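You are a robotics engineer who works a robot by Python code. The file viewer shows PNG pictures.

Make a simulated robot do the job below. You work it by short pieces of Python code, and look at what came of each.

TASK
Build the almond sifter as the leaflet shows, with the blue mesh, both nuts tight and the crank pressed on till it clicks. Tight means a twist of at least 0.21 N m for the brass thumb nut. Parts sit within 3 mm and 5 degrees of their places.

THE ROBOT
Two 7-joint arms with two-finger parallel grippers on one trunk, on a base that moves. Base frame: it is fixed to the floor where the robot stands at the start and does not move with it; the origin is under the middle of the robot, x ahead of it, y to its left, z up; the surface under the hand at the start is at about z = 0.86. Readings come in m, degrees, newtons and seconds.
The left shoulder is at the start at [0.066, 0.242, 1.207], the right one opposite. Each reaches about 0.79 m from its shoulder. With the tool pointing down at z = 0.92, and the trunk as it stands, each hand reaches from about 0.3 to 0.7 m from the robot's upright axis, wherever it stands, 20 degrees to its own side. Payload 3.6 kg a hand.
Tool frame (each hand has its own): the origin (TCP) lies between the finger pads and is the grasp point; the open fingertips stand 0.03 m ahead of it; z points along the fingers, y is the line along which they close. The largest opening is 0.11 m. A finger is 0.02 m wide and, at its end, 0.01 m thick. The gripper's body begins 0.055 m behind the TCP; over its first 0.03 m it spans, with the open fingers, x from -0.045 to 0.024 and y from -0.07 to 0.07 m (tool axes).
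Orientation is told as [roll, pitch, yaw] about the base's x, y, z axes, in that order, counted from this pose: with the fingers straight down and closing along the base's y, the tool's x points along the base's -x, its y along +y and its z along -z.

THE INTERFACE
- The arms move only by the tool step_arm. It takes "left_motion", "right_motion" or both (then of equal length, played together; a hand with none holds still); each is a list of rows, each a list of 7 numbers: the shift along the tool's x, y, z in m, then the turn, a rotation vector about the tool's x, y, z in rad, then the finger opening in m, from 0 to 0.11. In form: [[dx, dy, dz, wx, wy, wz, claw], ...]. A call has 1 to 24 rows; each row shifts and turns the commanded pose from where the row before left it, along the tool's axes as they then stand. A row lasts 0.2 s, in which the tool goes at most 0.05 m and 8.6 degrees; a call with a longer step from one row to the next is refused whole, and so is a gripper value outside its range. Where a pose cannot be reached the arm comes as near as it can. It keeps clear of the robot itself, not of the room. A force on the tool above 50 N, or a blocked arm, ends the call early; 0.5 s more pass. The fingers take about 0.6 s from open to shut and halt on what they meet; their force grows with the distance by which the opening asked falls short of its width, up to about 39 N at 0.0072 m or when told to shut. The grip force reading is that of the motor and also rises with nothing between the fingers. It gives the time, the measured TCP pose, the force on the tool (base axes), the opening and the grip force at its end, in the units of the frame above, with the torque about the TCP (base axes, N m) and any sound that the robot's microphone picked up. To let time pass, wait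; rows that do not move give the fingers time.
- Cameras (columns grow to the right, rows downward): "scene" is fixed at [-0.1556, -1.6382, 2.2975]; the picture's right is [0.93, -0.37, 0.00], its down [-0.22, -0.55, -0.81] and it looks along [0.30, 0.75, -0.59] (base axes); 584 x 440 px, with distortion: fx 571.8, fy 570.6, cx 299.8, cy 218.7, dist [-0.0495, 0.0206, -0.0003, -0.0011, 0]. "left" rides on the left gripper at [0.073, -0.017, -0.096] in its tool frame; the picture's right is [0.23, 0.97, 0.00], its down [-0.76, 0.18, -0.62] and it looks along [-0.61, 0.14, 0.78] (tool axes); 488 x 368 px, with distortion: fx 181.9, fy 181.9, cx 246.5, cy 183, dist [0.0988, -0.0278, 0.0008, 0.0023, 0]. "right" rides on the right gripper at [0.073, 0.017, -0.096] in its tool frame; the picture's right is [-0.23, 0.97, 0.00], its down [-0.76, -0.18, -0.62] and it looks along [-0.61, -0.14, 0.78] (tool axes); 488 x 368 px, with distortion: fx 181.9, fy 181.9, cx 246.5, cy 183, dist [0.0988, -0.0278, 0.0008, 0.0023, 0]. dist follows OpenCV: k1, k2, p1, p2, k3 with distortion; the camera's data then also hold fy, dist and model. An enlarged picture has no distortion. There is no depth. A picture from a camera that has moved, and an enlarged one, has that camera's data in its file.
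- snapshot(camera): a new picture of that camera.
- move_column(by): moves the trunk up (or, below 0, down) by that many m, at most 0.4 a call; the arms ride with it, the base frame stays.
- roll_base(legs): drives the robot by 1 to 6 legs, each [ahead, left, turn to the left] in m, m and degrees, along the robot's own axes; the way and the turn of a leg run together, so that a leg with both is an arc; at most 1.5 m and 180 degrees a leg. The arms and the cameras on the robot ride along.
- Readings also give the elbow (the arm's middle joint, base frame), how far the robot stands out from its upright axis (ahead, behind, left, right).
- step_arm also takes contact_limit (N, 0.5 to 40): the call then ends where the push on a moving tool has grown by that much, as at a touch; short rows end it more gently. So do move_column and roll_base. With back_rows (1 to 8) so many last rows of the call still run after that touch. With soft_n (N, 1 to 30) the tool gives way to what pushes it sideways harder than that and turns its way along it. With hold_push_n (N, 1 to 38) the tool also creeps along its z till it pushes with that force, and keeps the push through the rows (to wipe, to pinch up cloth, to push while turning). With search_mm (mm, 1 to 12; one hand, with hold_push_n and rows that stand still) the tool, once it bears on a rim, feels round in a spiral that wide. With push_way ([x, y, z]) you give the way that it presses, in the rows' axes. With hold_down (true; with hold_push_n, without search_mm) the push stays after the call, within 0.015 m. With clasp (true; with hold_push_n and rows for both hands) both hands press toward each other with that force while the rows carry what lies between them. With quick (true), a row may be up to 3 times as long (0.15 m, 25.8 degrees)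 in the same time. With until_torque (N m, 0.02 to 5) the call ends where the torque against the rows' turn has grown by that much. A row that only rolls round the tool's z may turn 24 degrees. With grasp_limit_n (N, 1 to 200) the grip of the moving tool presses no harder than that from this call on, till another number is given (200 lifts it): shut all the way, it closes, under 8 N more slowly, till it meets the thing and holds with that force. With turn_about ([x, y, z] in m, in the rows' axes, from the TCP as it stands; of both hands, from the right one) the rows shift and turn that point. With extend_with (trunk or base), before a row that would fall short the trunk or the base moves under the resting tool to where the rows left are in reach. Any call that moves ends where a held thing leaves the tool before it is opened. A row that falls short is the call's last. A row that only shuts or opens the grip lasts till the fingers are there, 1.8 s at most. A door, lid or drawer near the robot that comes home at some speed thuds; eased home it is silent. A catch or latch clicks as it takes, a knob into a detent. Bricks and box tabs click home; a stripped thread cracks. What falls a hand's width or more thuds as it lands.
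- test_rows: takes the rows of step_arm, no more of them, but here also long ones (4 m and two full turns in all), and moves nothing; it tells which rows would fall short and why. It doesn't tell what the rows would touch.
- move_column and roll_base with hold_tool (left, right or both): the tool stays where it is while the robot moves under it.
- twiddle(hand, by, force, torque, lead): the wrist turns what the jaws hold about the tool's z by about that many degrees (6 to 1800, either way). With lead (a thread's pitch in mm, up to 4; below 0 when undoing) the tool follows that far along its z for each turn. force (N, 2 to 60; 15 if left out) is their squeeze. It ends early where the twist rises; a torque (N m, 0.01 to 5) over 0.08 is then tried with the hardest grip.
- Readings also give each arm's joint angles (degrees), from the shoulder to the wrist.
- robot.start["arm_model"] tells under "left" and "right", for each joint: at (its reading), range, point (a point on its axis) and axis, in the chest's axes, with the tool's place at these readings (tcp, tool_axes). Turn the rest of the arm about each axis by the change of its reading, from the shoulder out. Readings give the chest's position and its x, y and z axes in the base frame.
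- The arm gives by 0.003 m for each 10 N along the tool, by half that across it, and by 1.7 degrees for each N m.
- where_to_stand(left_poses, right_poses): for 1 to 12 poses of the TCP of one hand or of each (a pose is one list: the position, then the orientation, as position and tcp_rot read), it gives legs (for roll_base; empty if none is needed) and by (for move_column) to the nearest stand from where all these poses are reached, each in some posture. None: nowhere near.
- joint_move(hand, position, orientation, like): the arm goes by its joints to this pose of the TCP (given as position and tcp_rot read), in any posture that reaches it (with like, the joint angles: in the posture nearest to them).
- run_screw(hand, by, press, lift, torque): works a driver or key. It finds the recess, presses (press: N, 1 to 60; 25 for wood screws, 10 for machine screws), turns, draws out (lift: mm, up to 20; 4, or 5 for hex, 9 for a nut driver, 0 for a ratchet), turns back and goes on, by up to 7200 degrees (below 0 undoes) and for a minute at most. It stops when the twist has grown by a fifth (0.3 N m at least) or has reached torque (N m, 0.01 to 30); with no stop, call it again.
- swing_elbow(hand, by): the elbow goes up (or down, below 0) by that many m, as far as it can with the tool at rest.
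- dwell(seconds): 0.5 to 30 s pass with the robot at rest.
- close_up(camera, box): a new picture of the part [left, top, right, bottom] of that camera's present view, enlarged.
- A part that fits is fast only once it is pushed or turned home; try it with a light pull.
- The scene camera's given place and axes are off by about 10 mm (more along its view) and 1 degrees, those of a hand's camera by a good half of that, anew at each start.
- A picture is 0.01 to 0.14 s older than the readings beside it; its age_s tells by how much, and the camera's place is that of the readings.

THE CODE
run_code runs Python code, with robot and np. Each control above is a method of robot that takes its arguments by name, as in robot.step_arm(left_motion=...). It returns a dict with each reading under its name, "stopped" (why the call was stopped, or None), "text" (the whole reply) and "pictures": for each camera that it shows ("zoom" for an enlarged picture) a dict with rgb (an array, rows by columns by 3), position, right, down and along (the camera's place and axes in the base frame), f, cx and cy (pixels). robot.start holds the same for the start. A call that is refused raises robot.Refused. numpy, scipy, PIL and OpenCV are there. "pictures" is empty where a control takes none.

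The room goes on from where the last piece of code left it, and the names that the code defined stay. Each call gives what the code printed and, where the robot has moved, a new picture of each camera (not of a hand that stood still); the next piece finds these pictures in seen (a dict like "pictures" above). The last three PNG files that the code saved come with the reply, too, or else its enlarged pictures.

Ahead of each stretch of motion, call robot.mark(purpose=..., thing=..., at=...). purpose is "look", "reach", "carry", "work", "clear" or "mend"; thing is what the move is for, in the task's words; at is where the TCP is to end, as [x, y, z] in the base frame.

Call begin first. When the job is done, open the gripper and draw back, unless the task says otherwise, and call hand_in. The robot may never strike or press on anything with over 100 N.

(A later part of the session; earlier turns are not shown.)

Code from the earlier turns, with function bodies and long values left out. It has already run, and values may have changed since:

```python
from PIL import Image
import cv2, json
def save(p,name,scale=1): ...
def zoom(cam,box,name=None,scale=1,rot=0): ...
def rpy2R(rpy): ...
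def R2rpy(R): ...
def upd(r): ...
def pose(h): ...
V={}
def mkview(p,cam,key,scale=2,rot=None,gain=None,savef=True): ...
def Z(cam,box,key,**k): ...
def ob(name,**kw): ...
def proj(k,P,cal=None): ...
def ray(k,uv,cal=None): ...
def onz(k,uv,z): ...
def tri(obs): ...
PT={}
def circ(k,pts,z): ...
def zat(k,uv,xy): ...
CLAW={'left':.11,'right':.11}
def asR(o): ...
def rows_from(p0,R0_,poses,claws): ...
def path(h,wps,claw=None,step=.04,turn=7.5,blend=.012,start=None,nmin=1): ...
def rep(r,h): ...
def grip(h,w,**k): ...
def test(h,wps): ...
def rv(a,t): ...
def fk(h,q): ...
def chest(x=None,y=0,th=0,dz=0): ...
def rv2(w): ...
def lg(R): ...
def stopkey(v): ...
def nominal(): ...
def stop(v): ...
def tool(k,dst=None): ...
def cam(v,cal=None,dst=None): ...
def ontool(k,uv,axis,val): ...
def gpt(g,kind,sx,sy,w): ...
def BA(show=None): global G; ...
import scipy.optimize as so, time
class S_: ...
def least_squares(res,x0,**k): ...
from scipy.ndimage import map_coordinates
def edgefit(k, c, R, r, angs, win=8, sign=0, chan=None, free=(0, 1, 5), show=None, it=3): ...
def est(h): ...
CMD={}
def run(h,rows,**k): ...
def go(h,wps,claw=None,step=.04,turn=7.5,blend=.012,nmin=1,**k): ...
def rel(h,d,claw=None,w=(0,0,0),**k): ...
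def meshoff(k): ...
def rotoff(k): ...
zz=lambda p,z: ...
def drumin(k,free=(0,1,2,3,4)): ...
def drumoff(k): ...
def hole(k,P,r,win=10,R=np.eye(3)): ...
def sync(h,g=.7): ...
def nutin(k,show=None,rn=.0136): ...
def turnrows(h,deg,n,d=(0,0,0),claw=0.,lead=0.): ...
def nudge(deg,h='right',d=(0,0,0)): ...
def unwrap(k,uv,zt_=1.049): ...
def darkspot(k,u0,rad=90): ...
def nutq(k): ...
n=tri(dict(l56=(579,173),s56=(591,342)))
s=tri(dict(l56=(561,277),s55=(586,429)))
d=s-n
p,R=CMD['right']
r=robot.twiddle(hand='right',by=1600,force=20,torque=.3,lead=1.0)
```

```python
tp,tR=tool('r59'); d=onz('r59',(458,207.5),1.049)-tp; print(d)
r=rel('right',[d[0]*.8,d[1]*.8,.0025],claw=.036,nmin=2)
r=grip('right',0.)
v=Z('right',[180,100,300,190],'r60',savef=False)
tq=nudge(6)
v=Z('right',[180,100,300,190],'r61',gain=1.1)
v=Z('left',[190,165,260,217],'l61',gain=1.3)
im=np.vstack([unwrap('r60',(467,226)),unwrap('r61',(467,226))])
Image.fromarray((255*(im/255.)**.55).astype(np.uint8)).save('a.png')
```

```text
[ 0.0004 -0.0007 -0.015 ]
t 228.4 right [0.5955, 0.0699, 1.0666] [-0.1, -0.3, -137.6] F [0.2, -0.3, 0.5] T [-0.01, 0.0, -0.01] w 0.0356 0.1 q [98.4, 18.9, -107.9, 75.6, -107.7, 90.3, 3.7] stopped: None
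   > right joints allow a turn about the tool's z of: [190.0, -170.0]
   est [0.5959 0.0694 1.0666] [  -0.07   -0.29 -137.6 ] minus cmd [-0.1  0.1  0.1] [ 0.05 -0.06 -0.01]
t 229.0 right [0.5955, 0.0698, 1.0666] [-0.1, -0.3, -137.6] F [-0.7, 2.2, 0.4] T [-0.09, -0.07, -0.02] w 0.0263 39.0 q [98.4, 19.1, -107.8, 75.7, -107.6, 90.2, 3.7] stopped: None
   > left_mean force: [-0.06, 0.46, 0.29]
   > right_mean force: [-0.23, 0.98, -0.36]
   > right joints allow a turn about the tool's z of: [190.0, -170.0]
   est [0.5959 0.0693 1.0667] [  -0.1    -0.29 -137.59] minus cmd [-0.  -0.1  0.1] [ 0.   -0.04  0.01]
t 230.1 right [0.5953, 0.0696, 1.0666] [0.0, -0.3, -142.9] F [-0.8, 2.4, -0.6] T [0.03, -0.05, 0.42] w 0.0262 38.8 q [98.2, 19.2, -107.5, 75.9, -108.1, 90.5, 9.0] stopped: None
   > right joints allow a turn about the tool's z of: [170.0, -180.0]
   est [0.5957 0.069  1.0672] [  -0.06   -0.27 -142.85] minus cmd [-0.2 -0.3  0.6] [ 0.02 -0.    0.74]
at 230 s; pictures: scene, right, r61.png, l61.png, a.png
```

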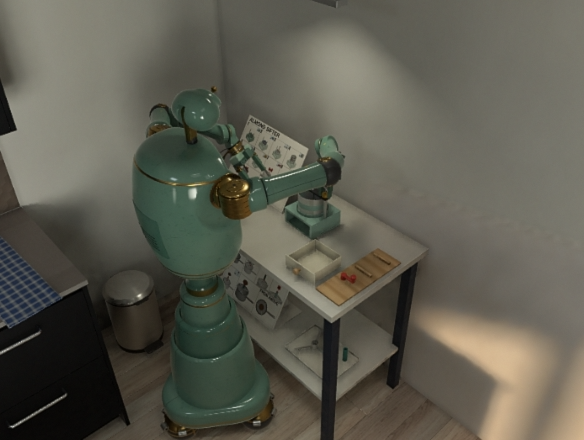

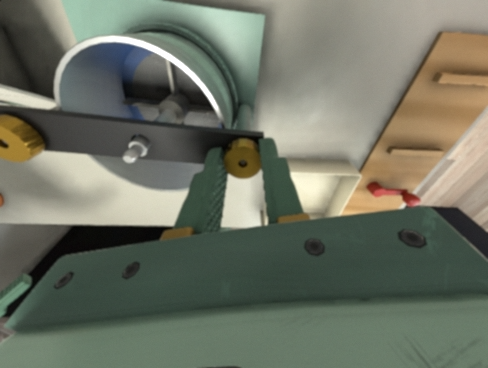

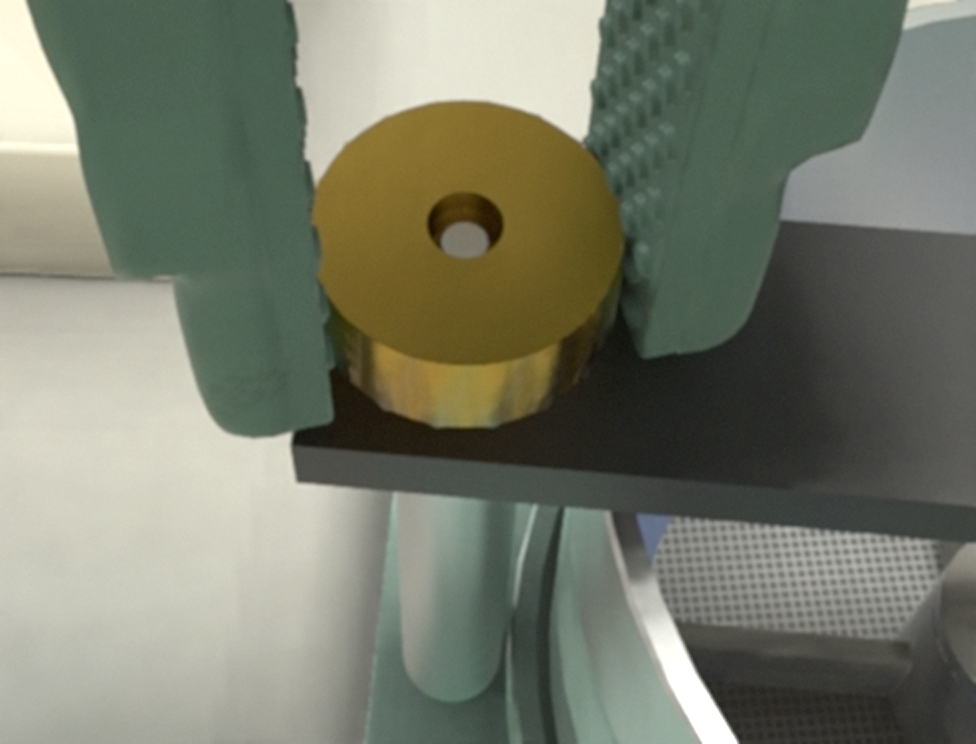

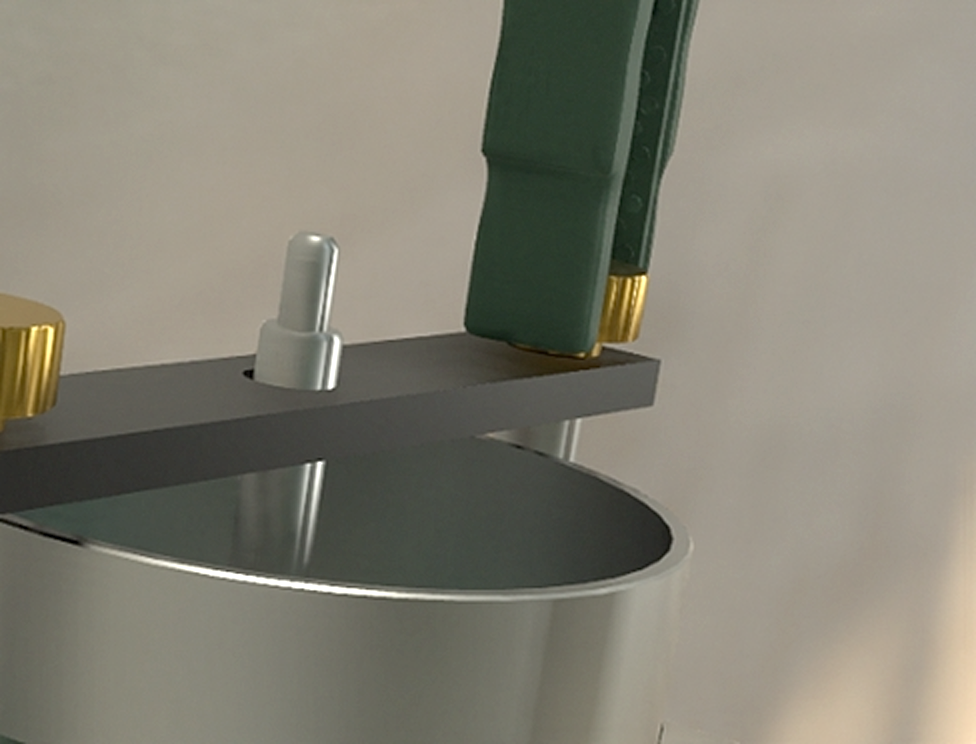

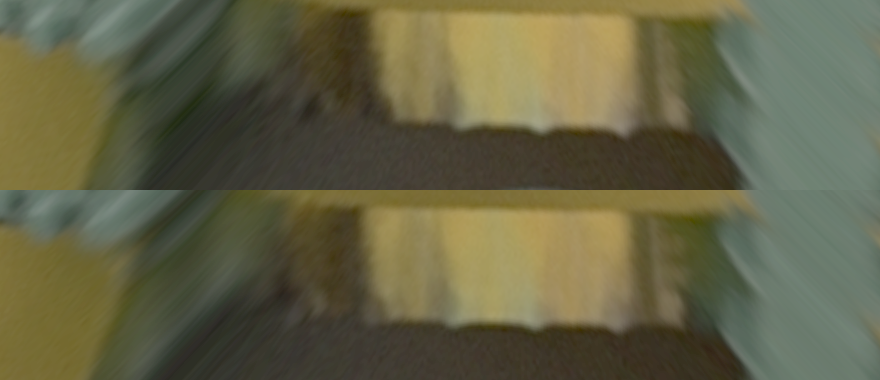

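```python
robot.mark(purpose='clear',thing='second brass thumb nut',at=[.596,.069,1.125])
r=grip('right',.046); sync('right',1.)
kn=tri(dict(s1=(526,448),r1=(562,325),r4=(623,390),l1=(729,336))); hb=PT['hub'].copy(); CY=np.degrees(np.arctan2(*(kn-hb)[1::-1])); print(kn,hb,CY)
robot.mark(purpose='reach',thing='crank',at=list(zz(hb,.90)))
r=go('right',[((.596,.069,1.125),-138),((.565,-.10,1.10),-100),(zz(hb,1.01),CY),(zz(hb,.955),CY)],step=.035,turn=8,blend=.015)
v=Z('right',[150,70,330,205],'r62',gain=1.1)
v=Z('left',[190,150,290,225],'l62',gain=1.3)
v=Z('scene',[285,165,345,215],'s62',gain=1.6)
```

```text
t 230.8 right [0.596, 0.0693, 1.0678] [-0.2, -0.4, -143.4] F [-0.2, 0.9, -1.0] T [0.0, -0.02, 0.01] w 0.0461 0.2 q [98.3, 19.2, -107.4, 75.9, -108.1, 90.6, 9.5] stopped: None
   > left_mean force: [-0.1, 0.1, -0.11]
   > right_mean force: [-0.15, 0.42, -0.3]
   > right joints allow a turn about the tool's z of: [170.0, -180.0]
   est [0.5961 0.0688 1.068 ] [  -0.13   -0.34 -143.42] minus cmd [ 0.3 -0.4  1.3] [-0.05 -0.07 -0.01]
[ 0.5633 -0.2738  0.9098] [ 0.5462 -0.2296  0.8895] -68.85937264441208
t 234.6 right [0.5502, -0.2261, 0.9523] [0.2, 0.2, -69.1] F [0.2, 1.0, 1.2] T [0.04, -0.02, -0.01] w 0.0461 0.0 q [96.1, 65.4, -125.1, 105.8, -117.4, 68.1, -68.9] stopped: None
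   > right joints allow a turn about the tool's z of: [250.0, -100.0]
   est [ 0.5499 -0.2265  0.9523] [  0.21   0.21 -69.11] minus cmd [ 3.8  3.1 -2.7] [ 0.21  0.21 -0.25]
at 235 s; pictures: scene, right, r62.png, l62.png, s62.png
```

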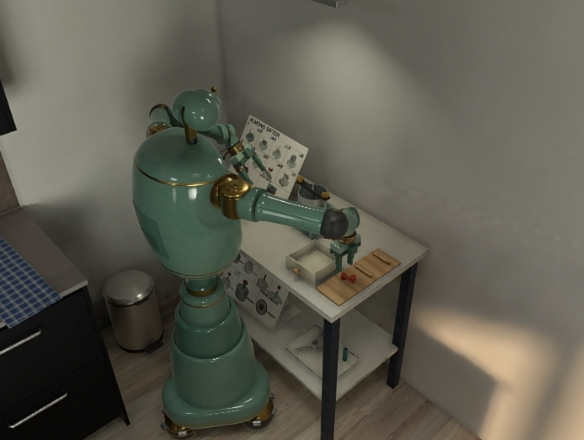

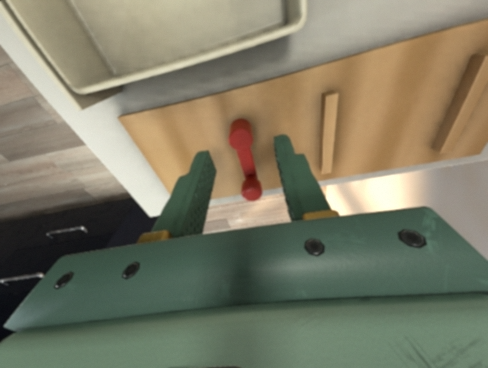

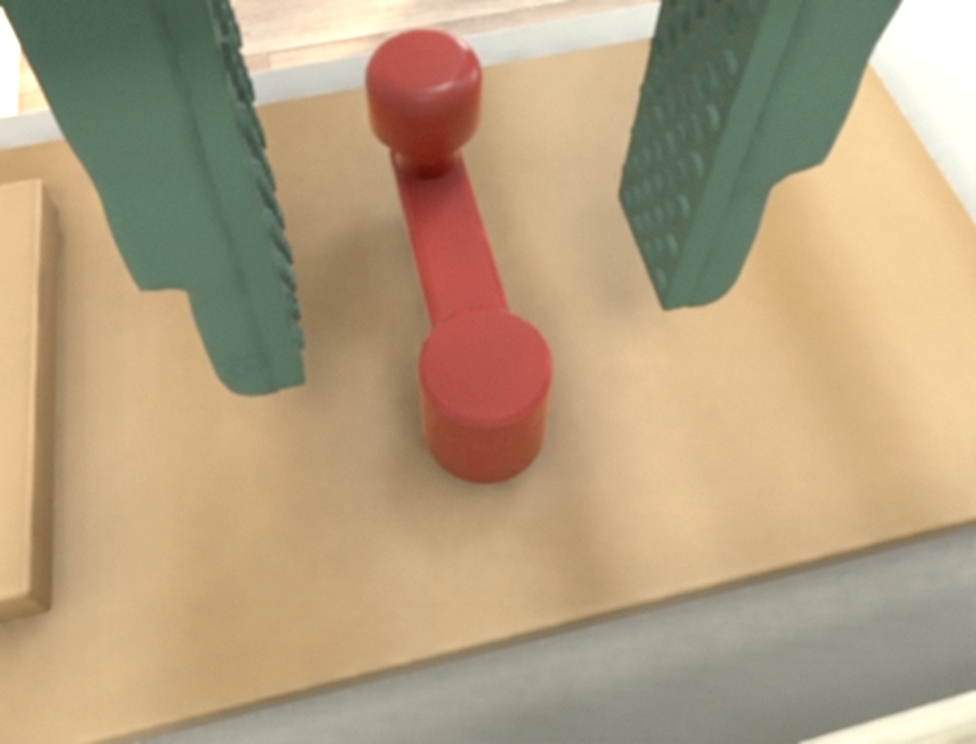

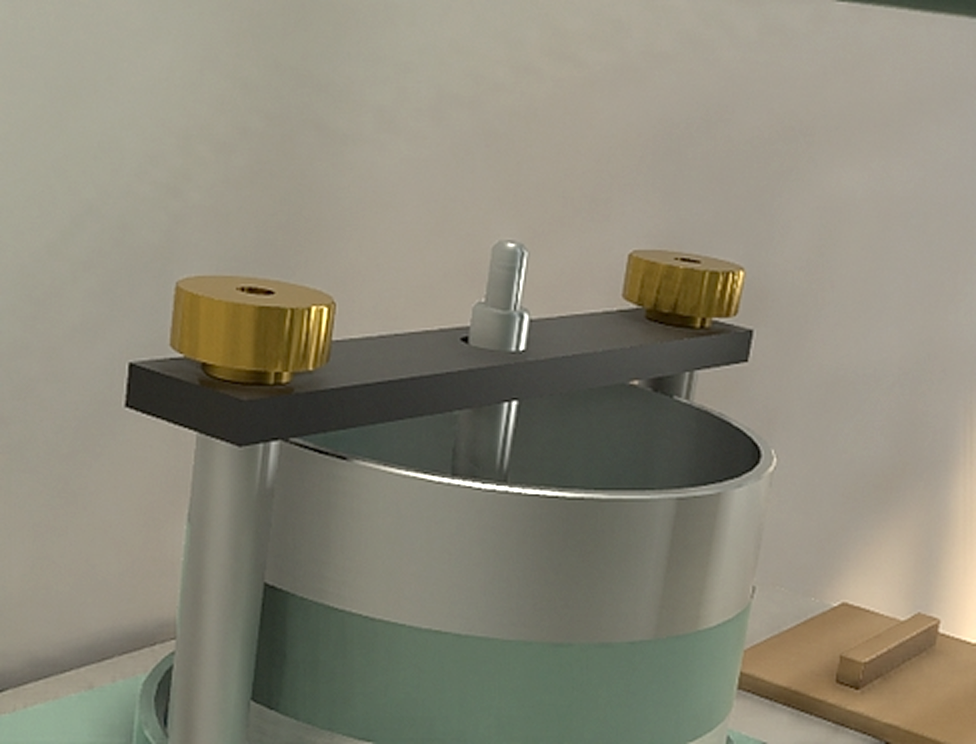

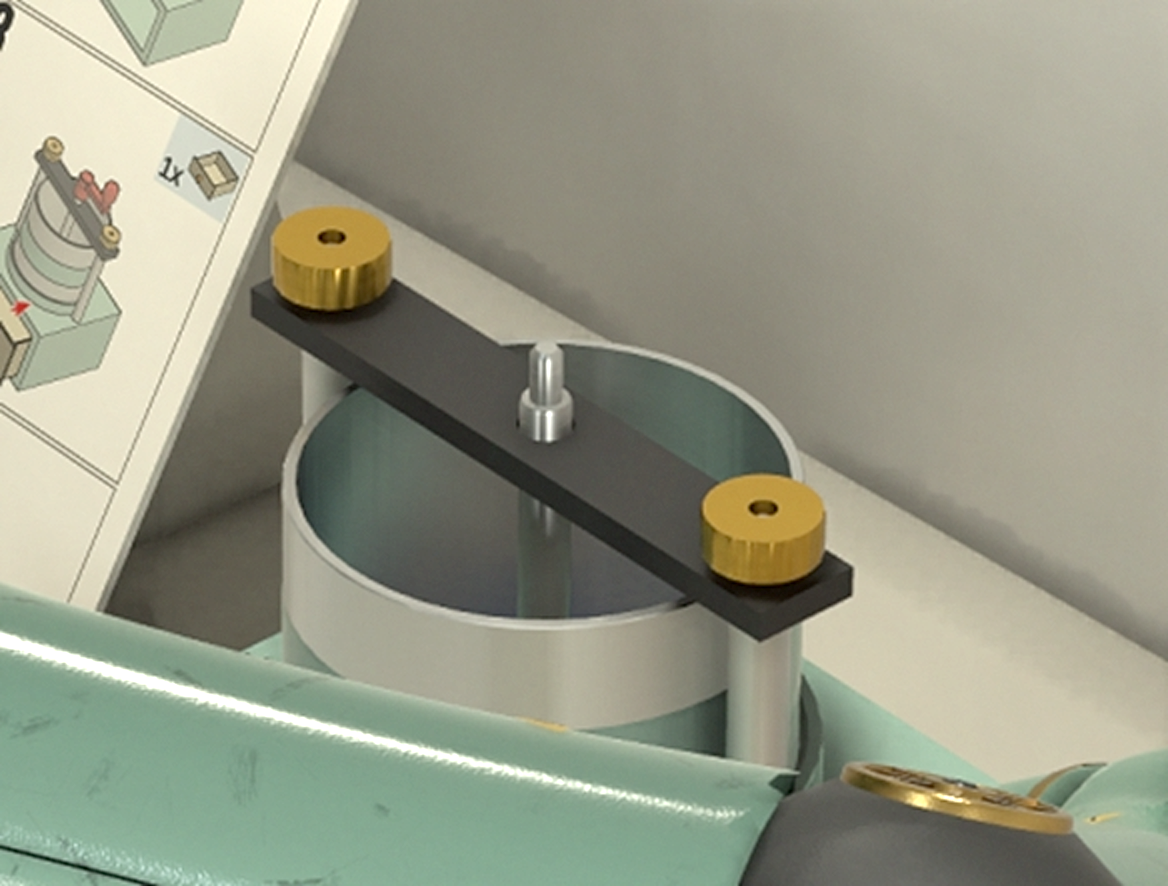

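```python
c=circ('r62',[(419,366),(552,366),(486,422),(486,308)],.8895); print(c, tri(dict(r62=(486,364),s1=(410,421))),tri(dict(r62=(424,62),s1=(526,448))))
RT=tri(dict(l62=(510,242),s62=(546,347))); print(RT)
hb=np.r_[c[0],.8895]; d=zz(hb,.8995)-tool('r62')[0]; print(d)
r=rel('right',d*[.8,.8,1],claw=.038,w=(-.1,-.1,0),step=.012)
r=grip('right',0.)
v=Z('right',[170,110,320,240],'r63',gain=1.1)
v=Z('scene',[320,245,375,295],'s63',gain=1.6)
```

```text
(array([ 0.548 , -0.2308]), np.float64(0.0105), np.float64(0.00041)) [ 0.5472 -0.2301  0.8899] [ 0.5639 -0.2748  0.9115]
[0.5717 0.1391 1.0546]
[-0.0019 -0.0043 -0.0528]
t 236.2 right [0.5456, -0.2326, 0.9003] [0.1, 0.2, -69.1] F [-0.1, 0.0, -0.1] T [-0.02, 0.01, -0.02] w 0.0384 0.0 q [87.7, 62.4, -124.7, 100.2, -117.8, 60.0, -66.2] stopped: None
   > right joints allow a turn about the tool's z of: [250.0, -110.0]
   est [ 0.5459 -0.233   0.9006] [  0.13   0.2  -69.06] minus cmd [ 0.3 -0.8 -1. ] [ 0.03  0.28 -0.14]
t 236.9 right [0.5441, -0.2333, 0.9005] [0.5, -0.1, -69.1] F [-0.3, 0.2, 0.5] T [0.02, -0.02, -0.01] w 0.0208 38.8 q [87.7, 62.6, -124.8, 100.8, -118.8, 60.0, -65.3] stopped: None
   > left_mean force: [0.1, -0.09, -0.49]
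   > right_mean force: [0.15, 0.12, 0.29]
   > right joints allow a turn about the tool's z of: [250.0, -110.0]
   est [ 0.5445 -0.2338  0.9005] [  0.47  -0.12 -69.08] minus cmd [-1.1 -1.3 -0.8] [ 0.36 -0.11 -0.13]
at 237 s; pictures: scene, right, r63.png, s63.png
```

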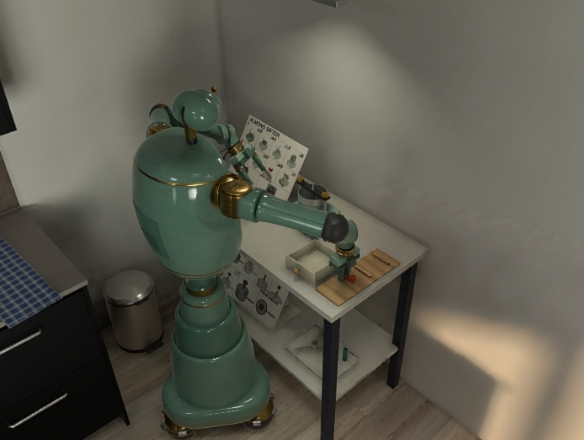

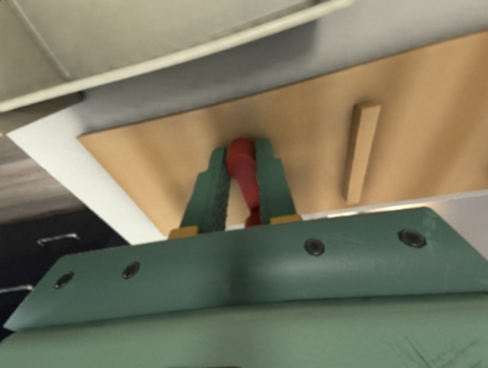

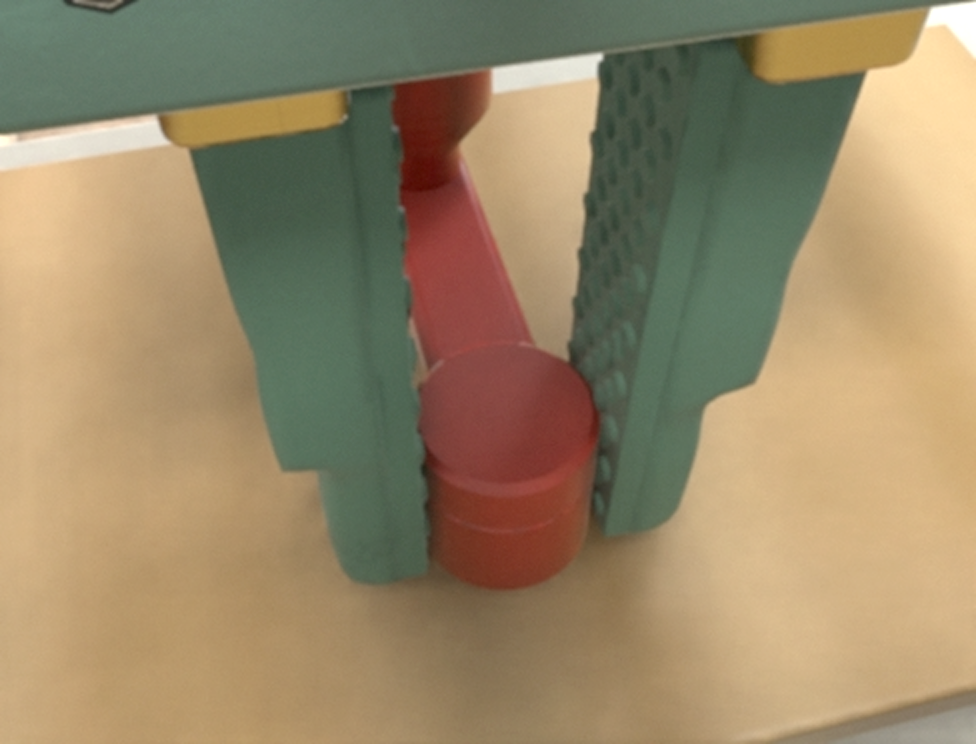

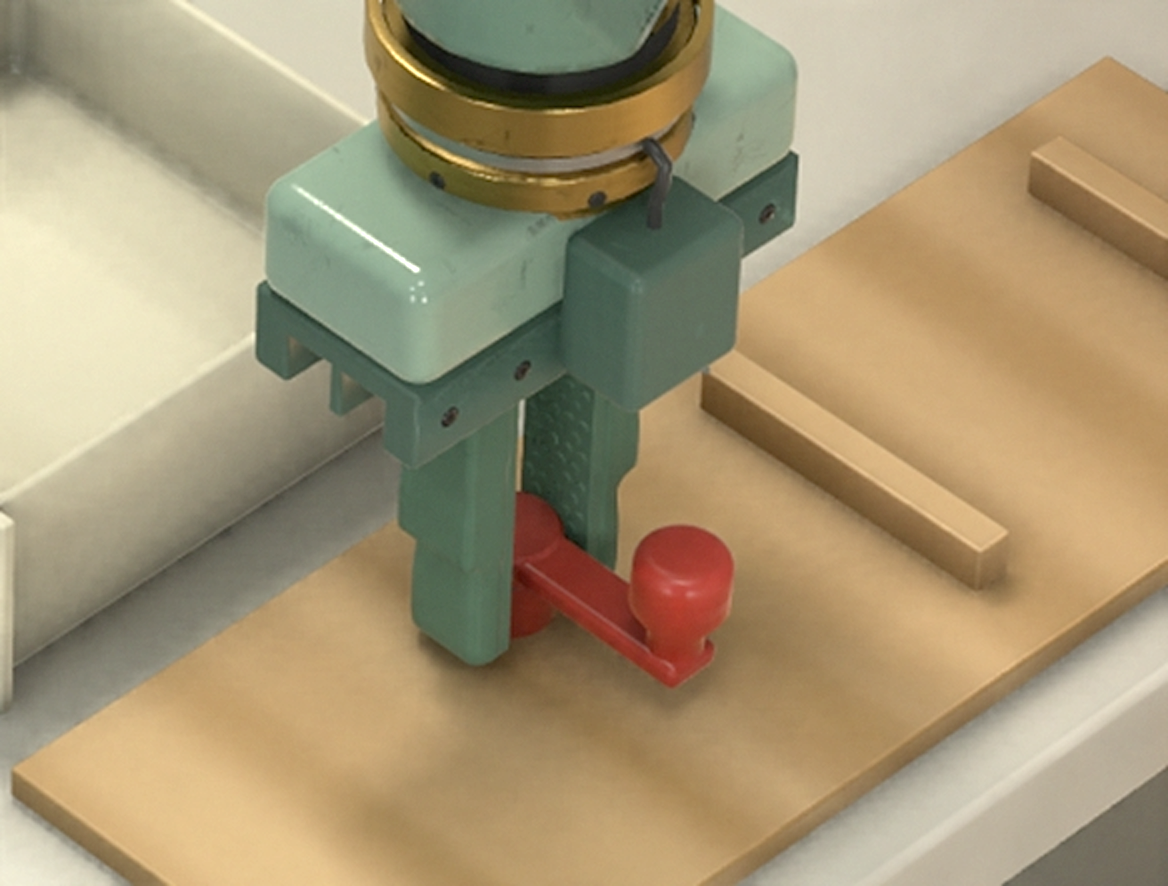

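```python
tp,tR=tool('r63'); c=circ('r63',[(420,415),(595,412),(508,483),(508,346)],.8897); hq=tR.T@(np.r_[c[0],.8897]-tp); print(c,hq)
e1=onz('r63',(463,160),.888)-onz('r63',(534,345),.888); ca=np.degrees(np.arctan2(e1[1],e1[0])); print(ca)
Rg=rv2(np.radians([0,0,-1.7]))@tR; t=RT-Rg@[hq[0],hq[1],hq[2]]; print(t,R2rpy(Rg))
robot.mark(purpose='carry',thing='crank',at=list(zz(t,1.085)))
r=go('right',[(zz(tp,.99),None),((.56,-.08,1.125),Rg),(zz(t,1.125),Rg),(zz(t,1.096),Rg)],step=.033,blend=.012)
v=Z('left',[205,165,275,217],'l64',gain=1.3)
v=Z('scene',[290,165,340,205],'s64',gain=1.6)
v=Z('right',[130,0,350,200],'r64',gain=1.1)
```

```text
(array([ 0.5439, -0.2331]), np.float64(0.0098), np.float64(0.00029)) [ 0.0009 -0.0004  0.0108]
-66.53846240086028
[0.5723 0.1384 1.0653] [  0.4721  -0.1184 -70.7828]
t 240.8 right [0.5683, 0.1386, 1.0937] [0.5, -0.1, -70.7] F [-0.5, -1.3, 0.0] T [0.02, -0.02, 0.0] w 0.0208 39.0 q [101.2, 8.1, -107.7, 69.7, -104.6, 92.0, -59.6] stopped: None
   > right joints allow a turn about the tool's z of: [240.0, -110.0]
   est [0.5686 0.1381 1.0941] [  0.46  -0.08 -70.71] minus cmd [-3.7 -0.3 -1.9] [-0.01  0.04  0.07]
at 241 s; pictures: scene, right, l64.png, s64.png, r64.png
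```

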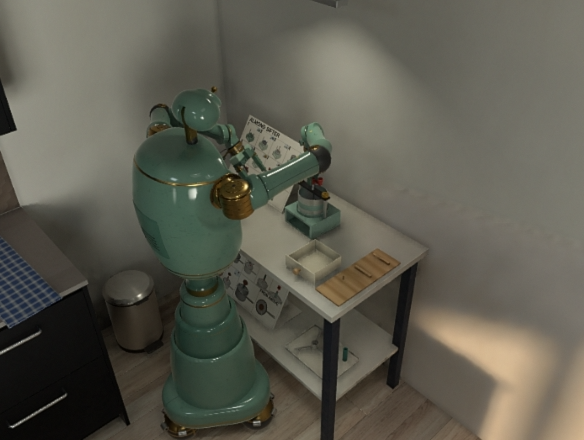

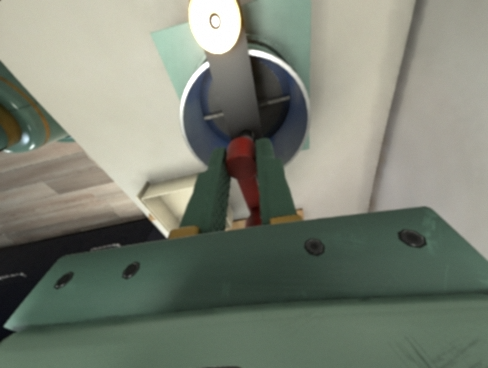

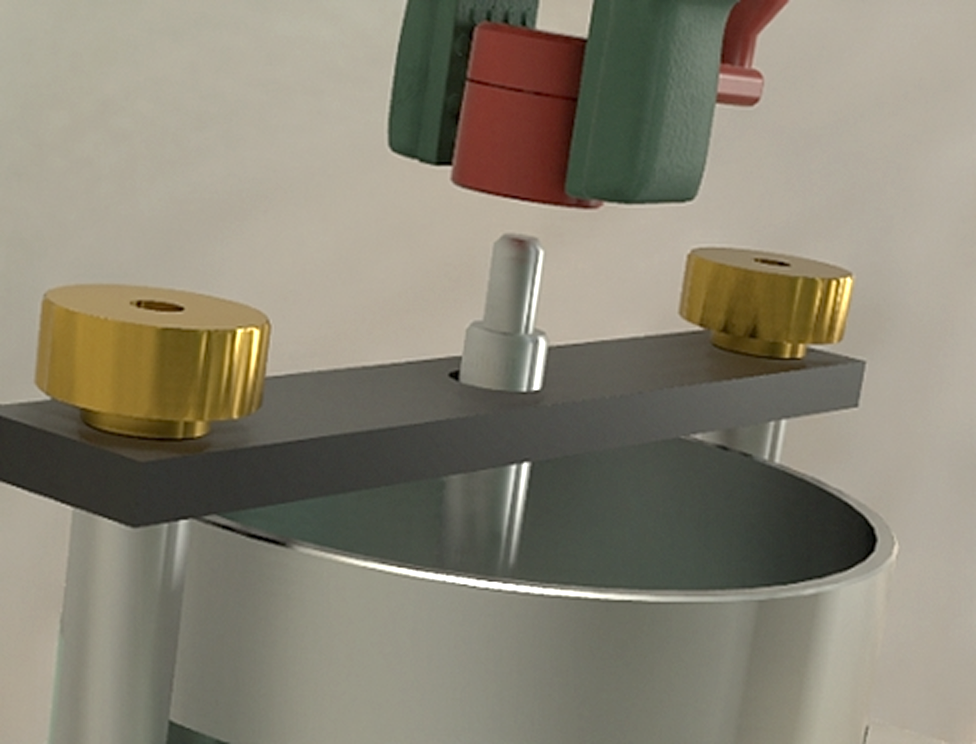

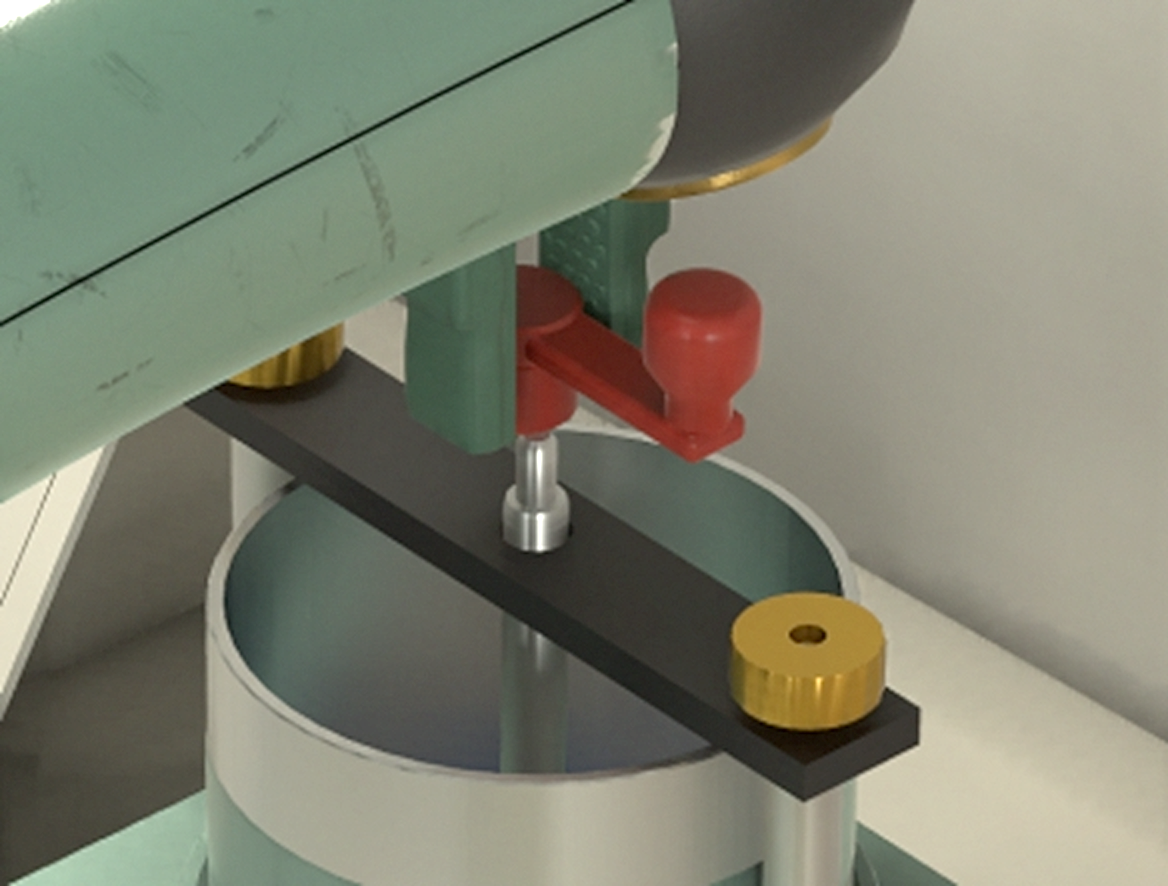

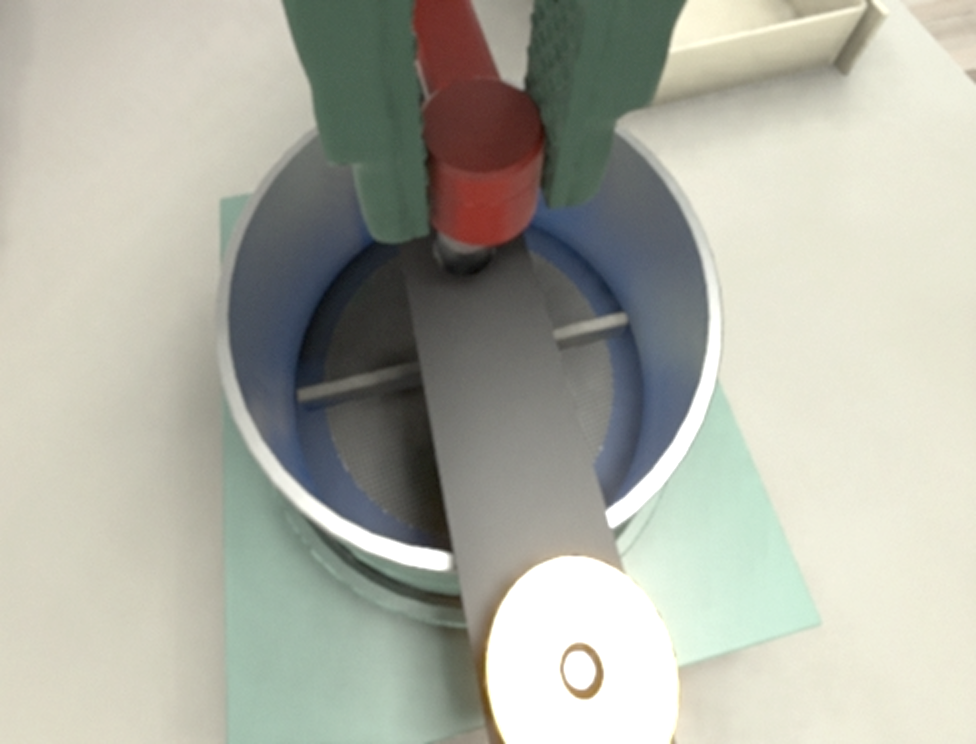

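```python
def axis2(L,rad):
    A=[];b=[]
    for k,uv,side in L: # side -1: left outline, +1: right outline, 0: centre
        o,d=ray(k,uv); n=np.array([d[1],-d[0]])/np.linalg.norm(d[:2]); A.append(n); b.append(n@o[:2]-side*rad)
    return np.linalg.lstsq(np.array(A),np.array(b),rcond=None)[0]
hbot=axis2([('l64',(452,176),-1),('s64',(578,400),1)],.011); htop=axis2([('l64',(473,38),-1),('s64',(583,305),1)],.011); s=tri(dict(l64=(519,236),s62=(546,347))); tp,tR=tool('r64')
print(hbot,htop,s,tp+tR@hq, onz('s64',(704,298),tp[2]+.011))
d=s[:2]-hbot; print(d*1000)
r=rel('right',[d[0]*.85,d[1]*.85,-.0025],nmin=3)
v=Z('left',[205,165,275,217],'l65',gain=1.3)
v=Z('scene',[290,165,340,205],'s65',gain=1.6)
v=Z('right',[130,0,350,200],'r65',gain=1.1)
```

```text
[0.5686 0.141 ] [0.5691 0.1403] [0.5717 0.1391 1.0546] [0.568  0.1388 1.0833] [0.5859 0.0965 1.1051]
[ 3.0881 -1.9528]
t 241.6 right [0.572, 0.1381, 1.0922] [0.5, -0.1, -70.7] F [0.0, -0.9, -0.4] T [-0.03, -0.01, -0.01] w 0.0208 38.4 q [101.0, 7.9, -107.8, 68.5, -104.5, 92.1, -60.5] stopped: None
   > right joints allow a turn about the tool's z of: [240.0, -110.0]
   est [0.5722 0.138  1.0924] [  0.49  -0.07 -70.67] minus cmd [-1.8  1.4 -0.6] [0.02 0.04 0.1 ]
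at 242 s; pictures: scene, right, l65.png, s65.png, r65.png
```

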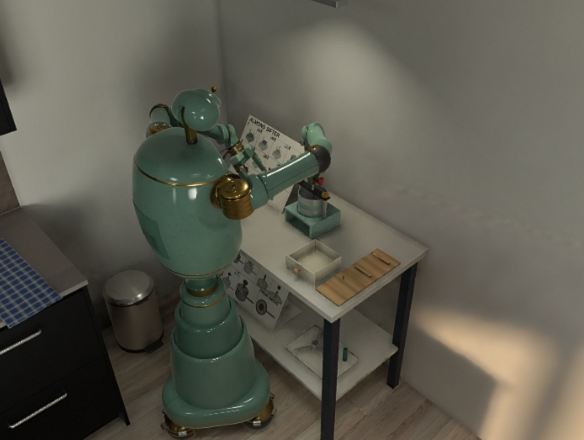

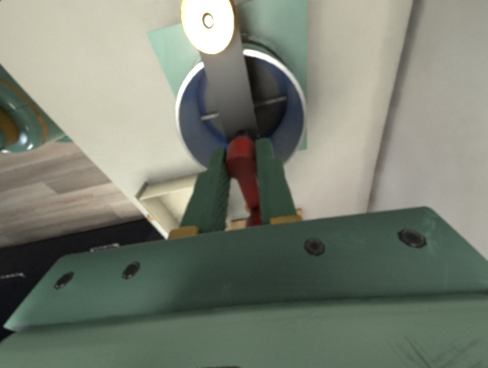

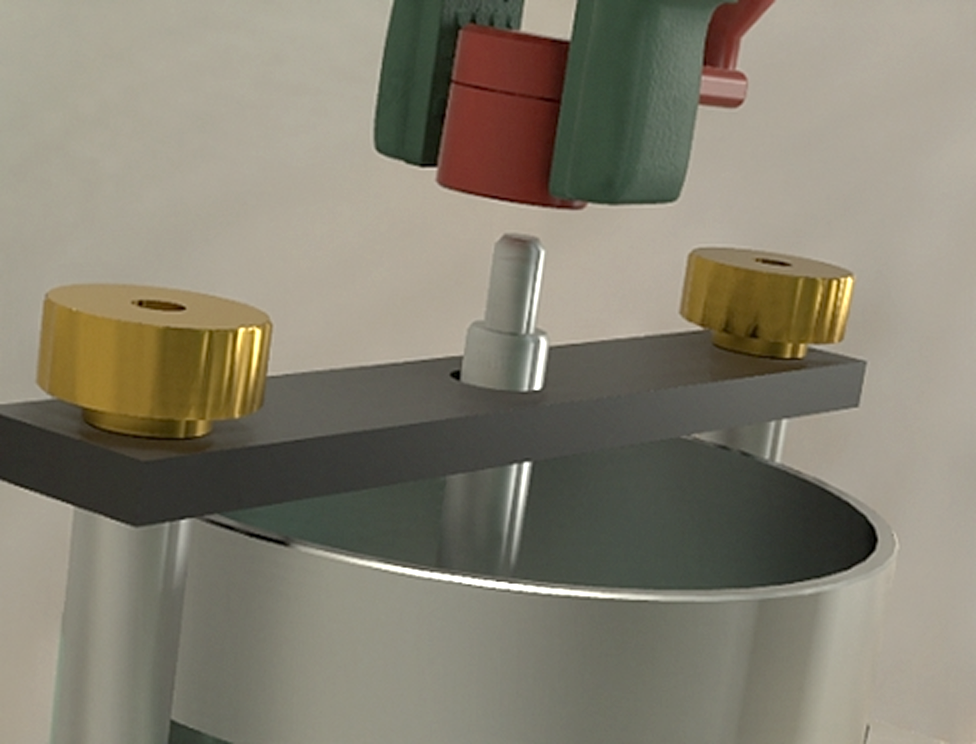

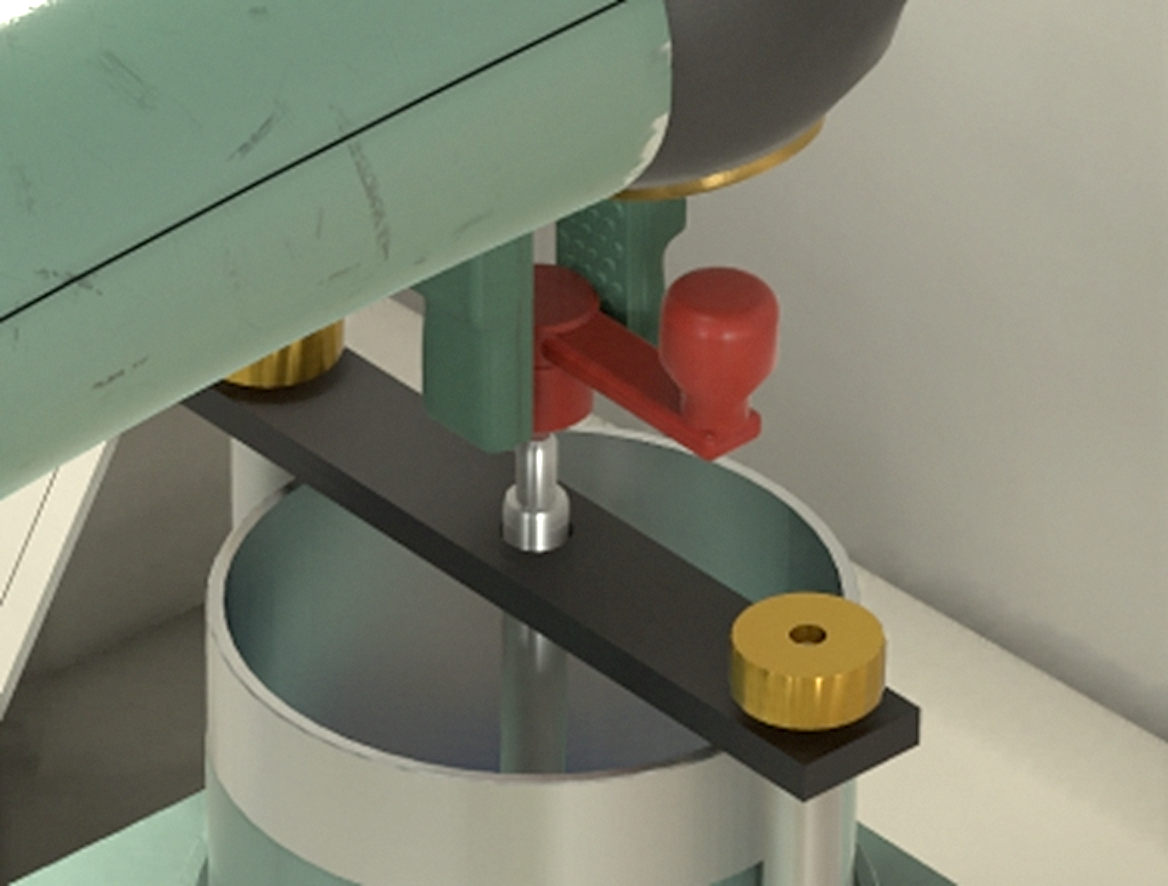

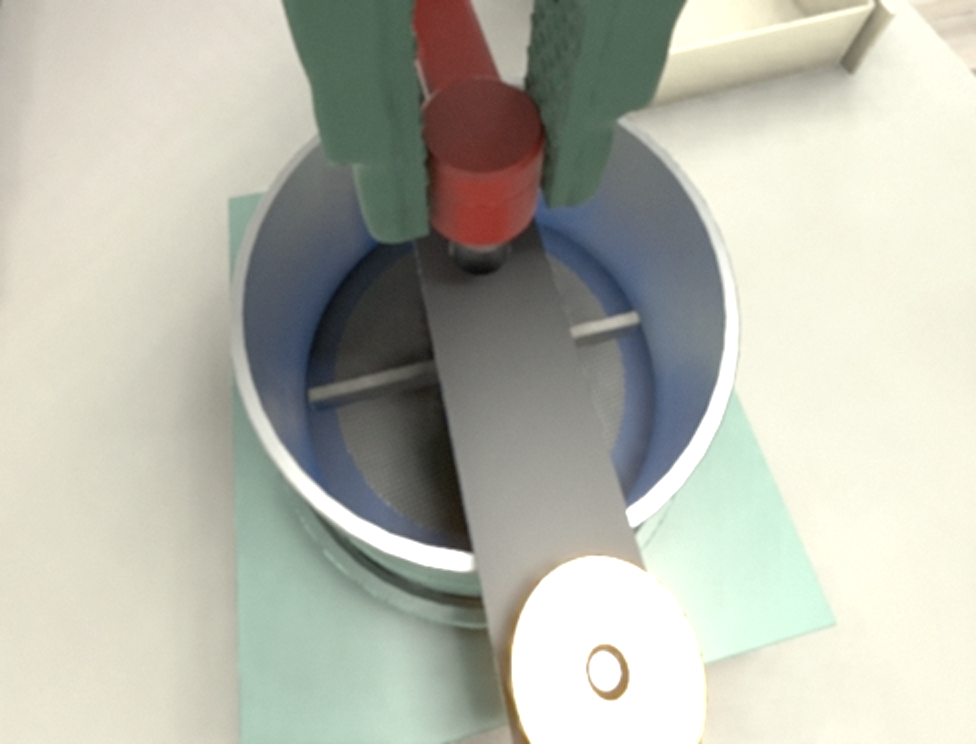

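```python
v=Z('right',[170,110,320,240],'r66',gain=1.1)
v=Z('left',[215,183,265,220],'l66',gain=1.3)
def edgeline(k,p0,p1,chan,sign,win=8,n=30):
    im=cv2.GaussianBlur(V[k]['img'].astype(float),(0,0),1.2)@np.array(chan,float); P=np.linspace(p0,p1,n); t=np.array(p1,float)-p0; t/=np.linalg.norm(t); nn=np.array([t[1],-t[0]])
    s=np.arange(-win,win+.01,.2); q=P[:,None]+s[None,:,None]*nn; g=sign*np.gradient(map_coordinates(im,[q[...,1],q[...,0]],order=3),axis=1); e=s[g.argmax(1)]
    x=np.linspace(0,1,n); f=so.least_squares(lambda a:a[0]+a[1]*x-e,[np.median(e),0],loss='cauchy',f_scale=.5).x
    return P[0]+f[0]*nn,P[-1]+f.sum()*nn
a,b=edgeline('l65',(458,40),(438,172),[1,-1,0],1); c,d_=edgeline('s65',(600,302),(594,400),[1,-1,0],-1); print(a,b)
def lean(k,a,b):
    n=np.cross(ray(k,a)[1],ray(k,b)[1]); n/=np.linalg.norm(n); return n,np.degrees(n[2])
print(lean('l65',a,b)); a2,b2=edgeline('l65',(493,255),(485,320),[1,1,1],-1); print(lean('l65',a2,b2))
print(axis2([('l65',b,-1),('s65',(594,400),1)],.011),axis2([('l65',b,-1),('s65',(594,400),1)],.0107),tri(dict(l65=(520,236),s62=(546,347))))
for k,st,uv in(('s63','r63',(683,554)),('s65','r65',(721,296))):
    tp,tR=tool(st);o,d=ray(k,uv);o=tR.T@(o-tp);d=tR.T@d;print(o+d*(-.0468-o[0])/d[0])
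```

```text
[457.895   39.9841] [436.385  171.7553]
(array([0.5569, 0.83  , 0.0316]), np.float64(1.8096686854277262))
(array([ 0.5757,  0.8177, -0.0032]), np.float64(-0.18560051524291654))
[0.572  0.1417] [0.5724 0.1418] [0.5717 0.1391 1.0546]
[-0.0468 -0.0007 -0.0152]
[-0.0468  0.0006 -0.014 ]
at 242 s; pictures: r66.png, l66.png
```

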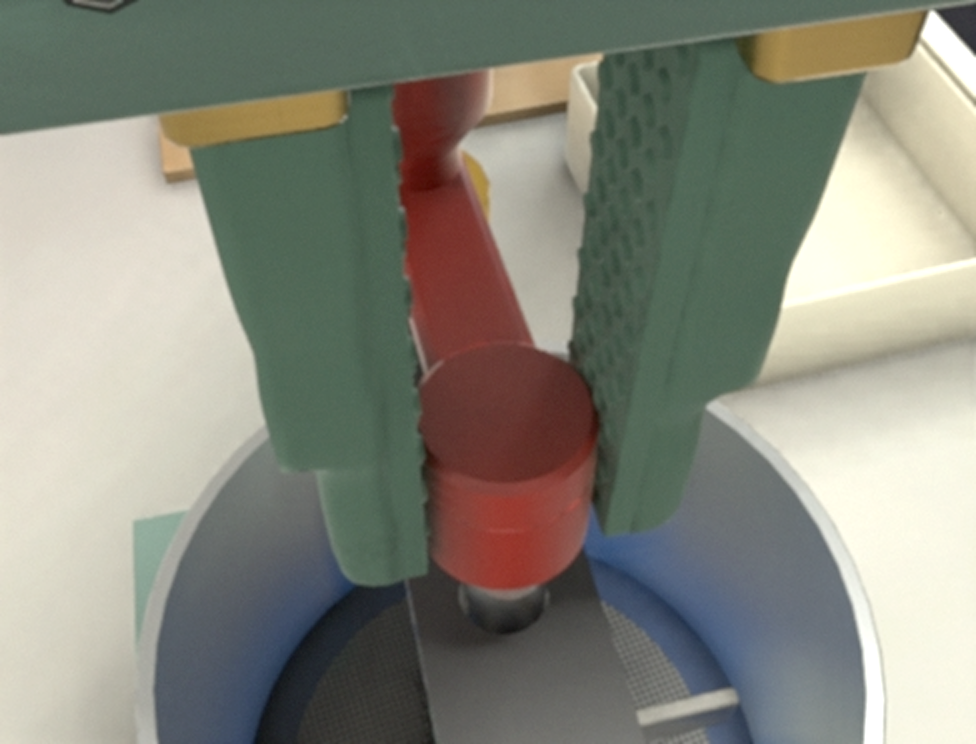

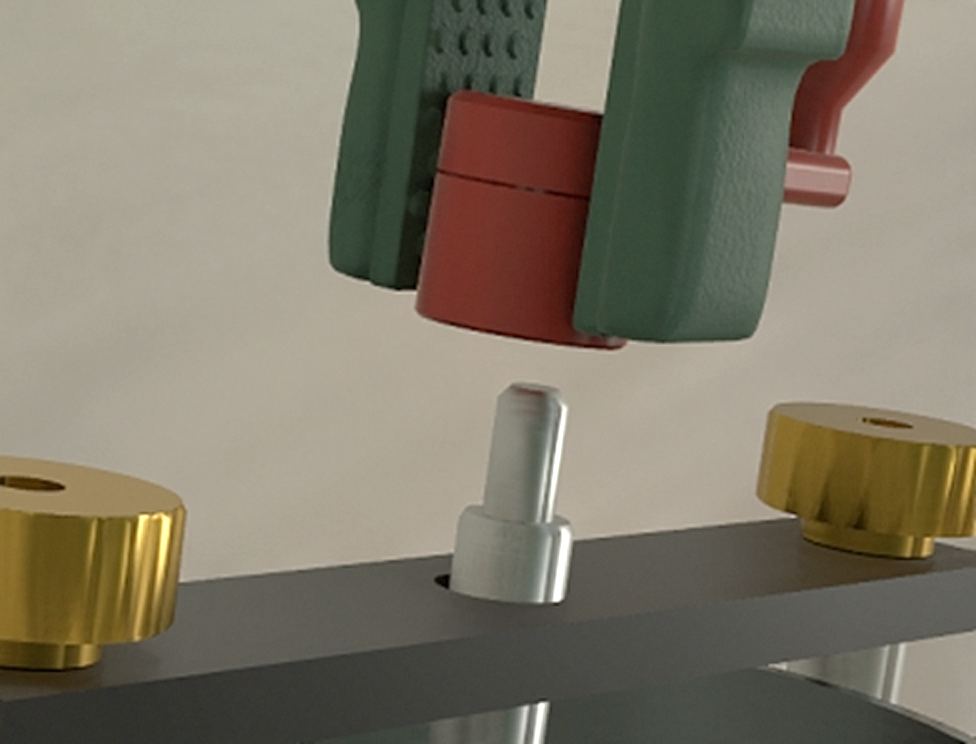

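```python
r=rel('right',[-.0009,-.001,-.0015],w=(-2.55,-.88,0),nmin=3)
v=Z('left',[215,183,265,220],'l67',gain=1.3)
v=Z('scene',[290,165,340,205],'s67',gain=1.6)
v=Z('right',[170,110,320,240],'r67',gain=1.1)
```

```text
t 242.4 right [0.5723, 0.138, 1.0919] [0.3, -2.6, -70.7] F [-0.2, 0.0, -0.2] T [0.02, -0.01, 0.02] w 0.0208 38.8 q [101.6, 6.0, -109.3, 67.0, -104.9, 93.9, -61.1] stopped: None
   > right joints allow a turn about the tool's z of: [240.0, -110.0]
   est [0.5723 0.1379 1.0919] [  0.29  -2.61 -70.72] minus cmd [-0.4  1.8  0.5] [-0.17  0.19  0.02]
at 242 s; pictures: scene, l67.png, s67.png, r67.png
```

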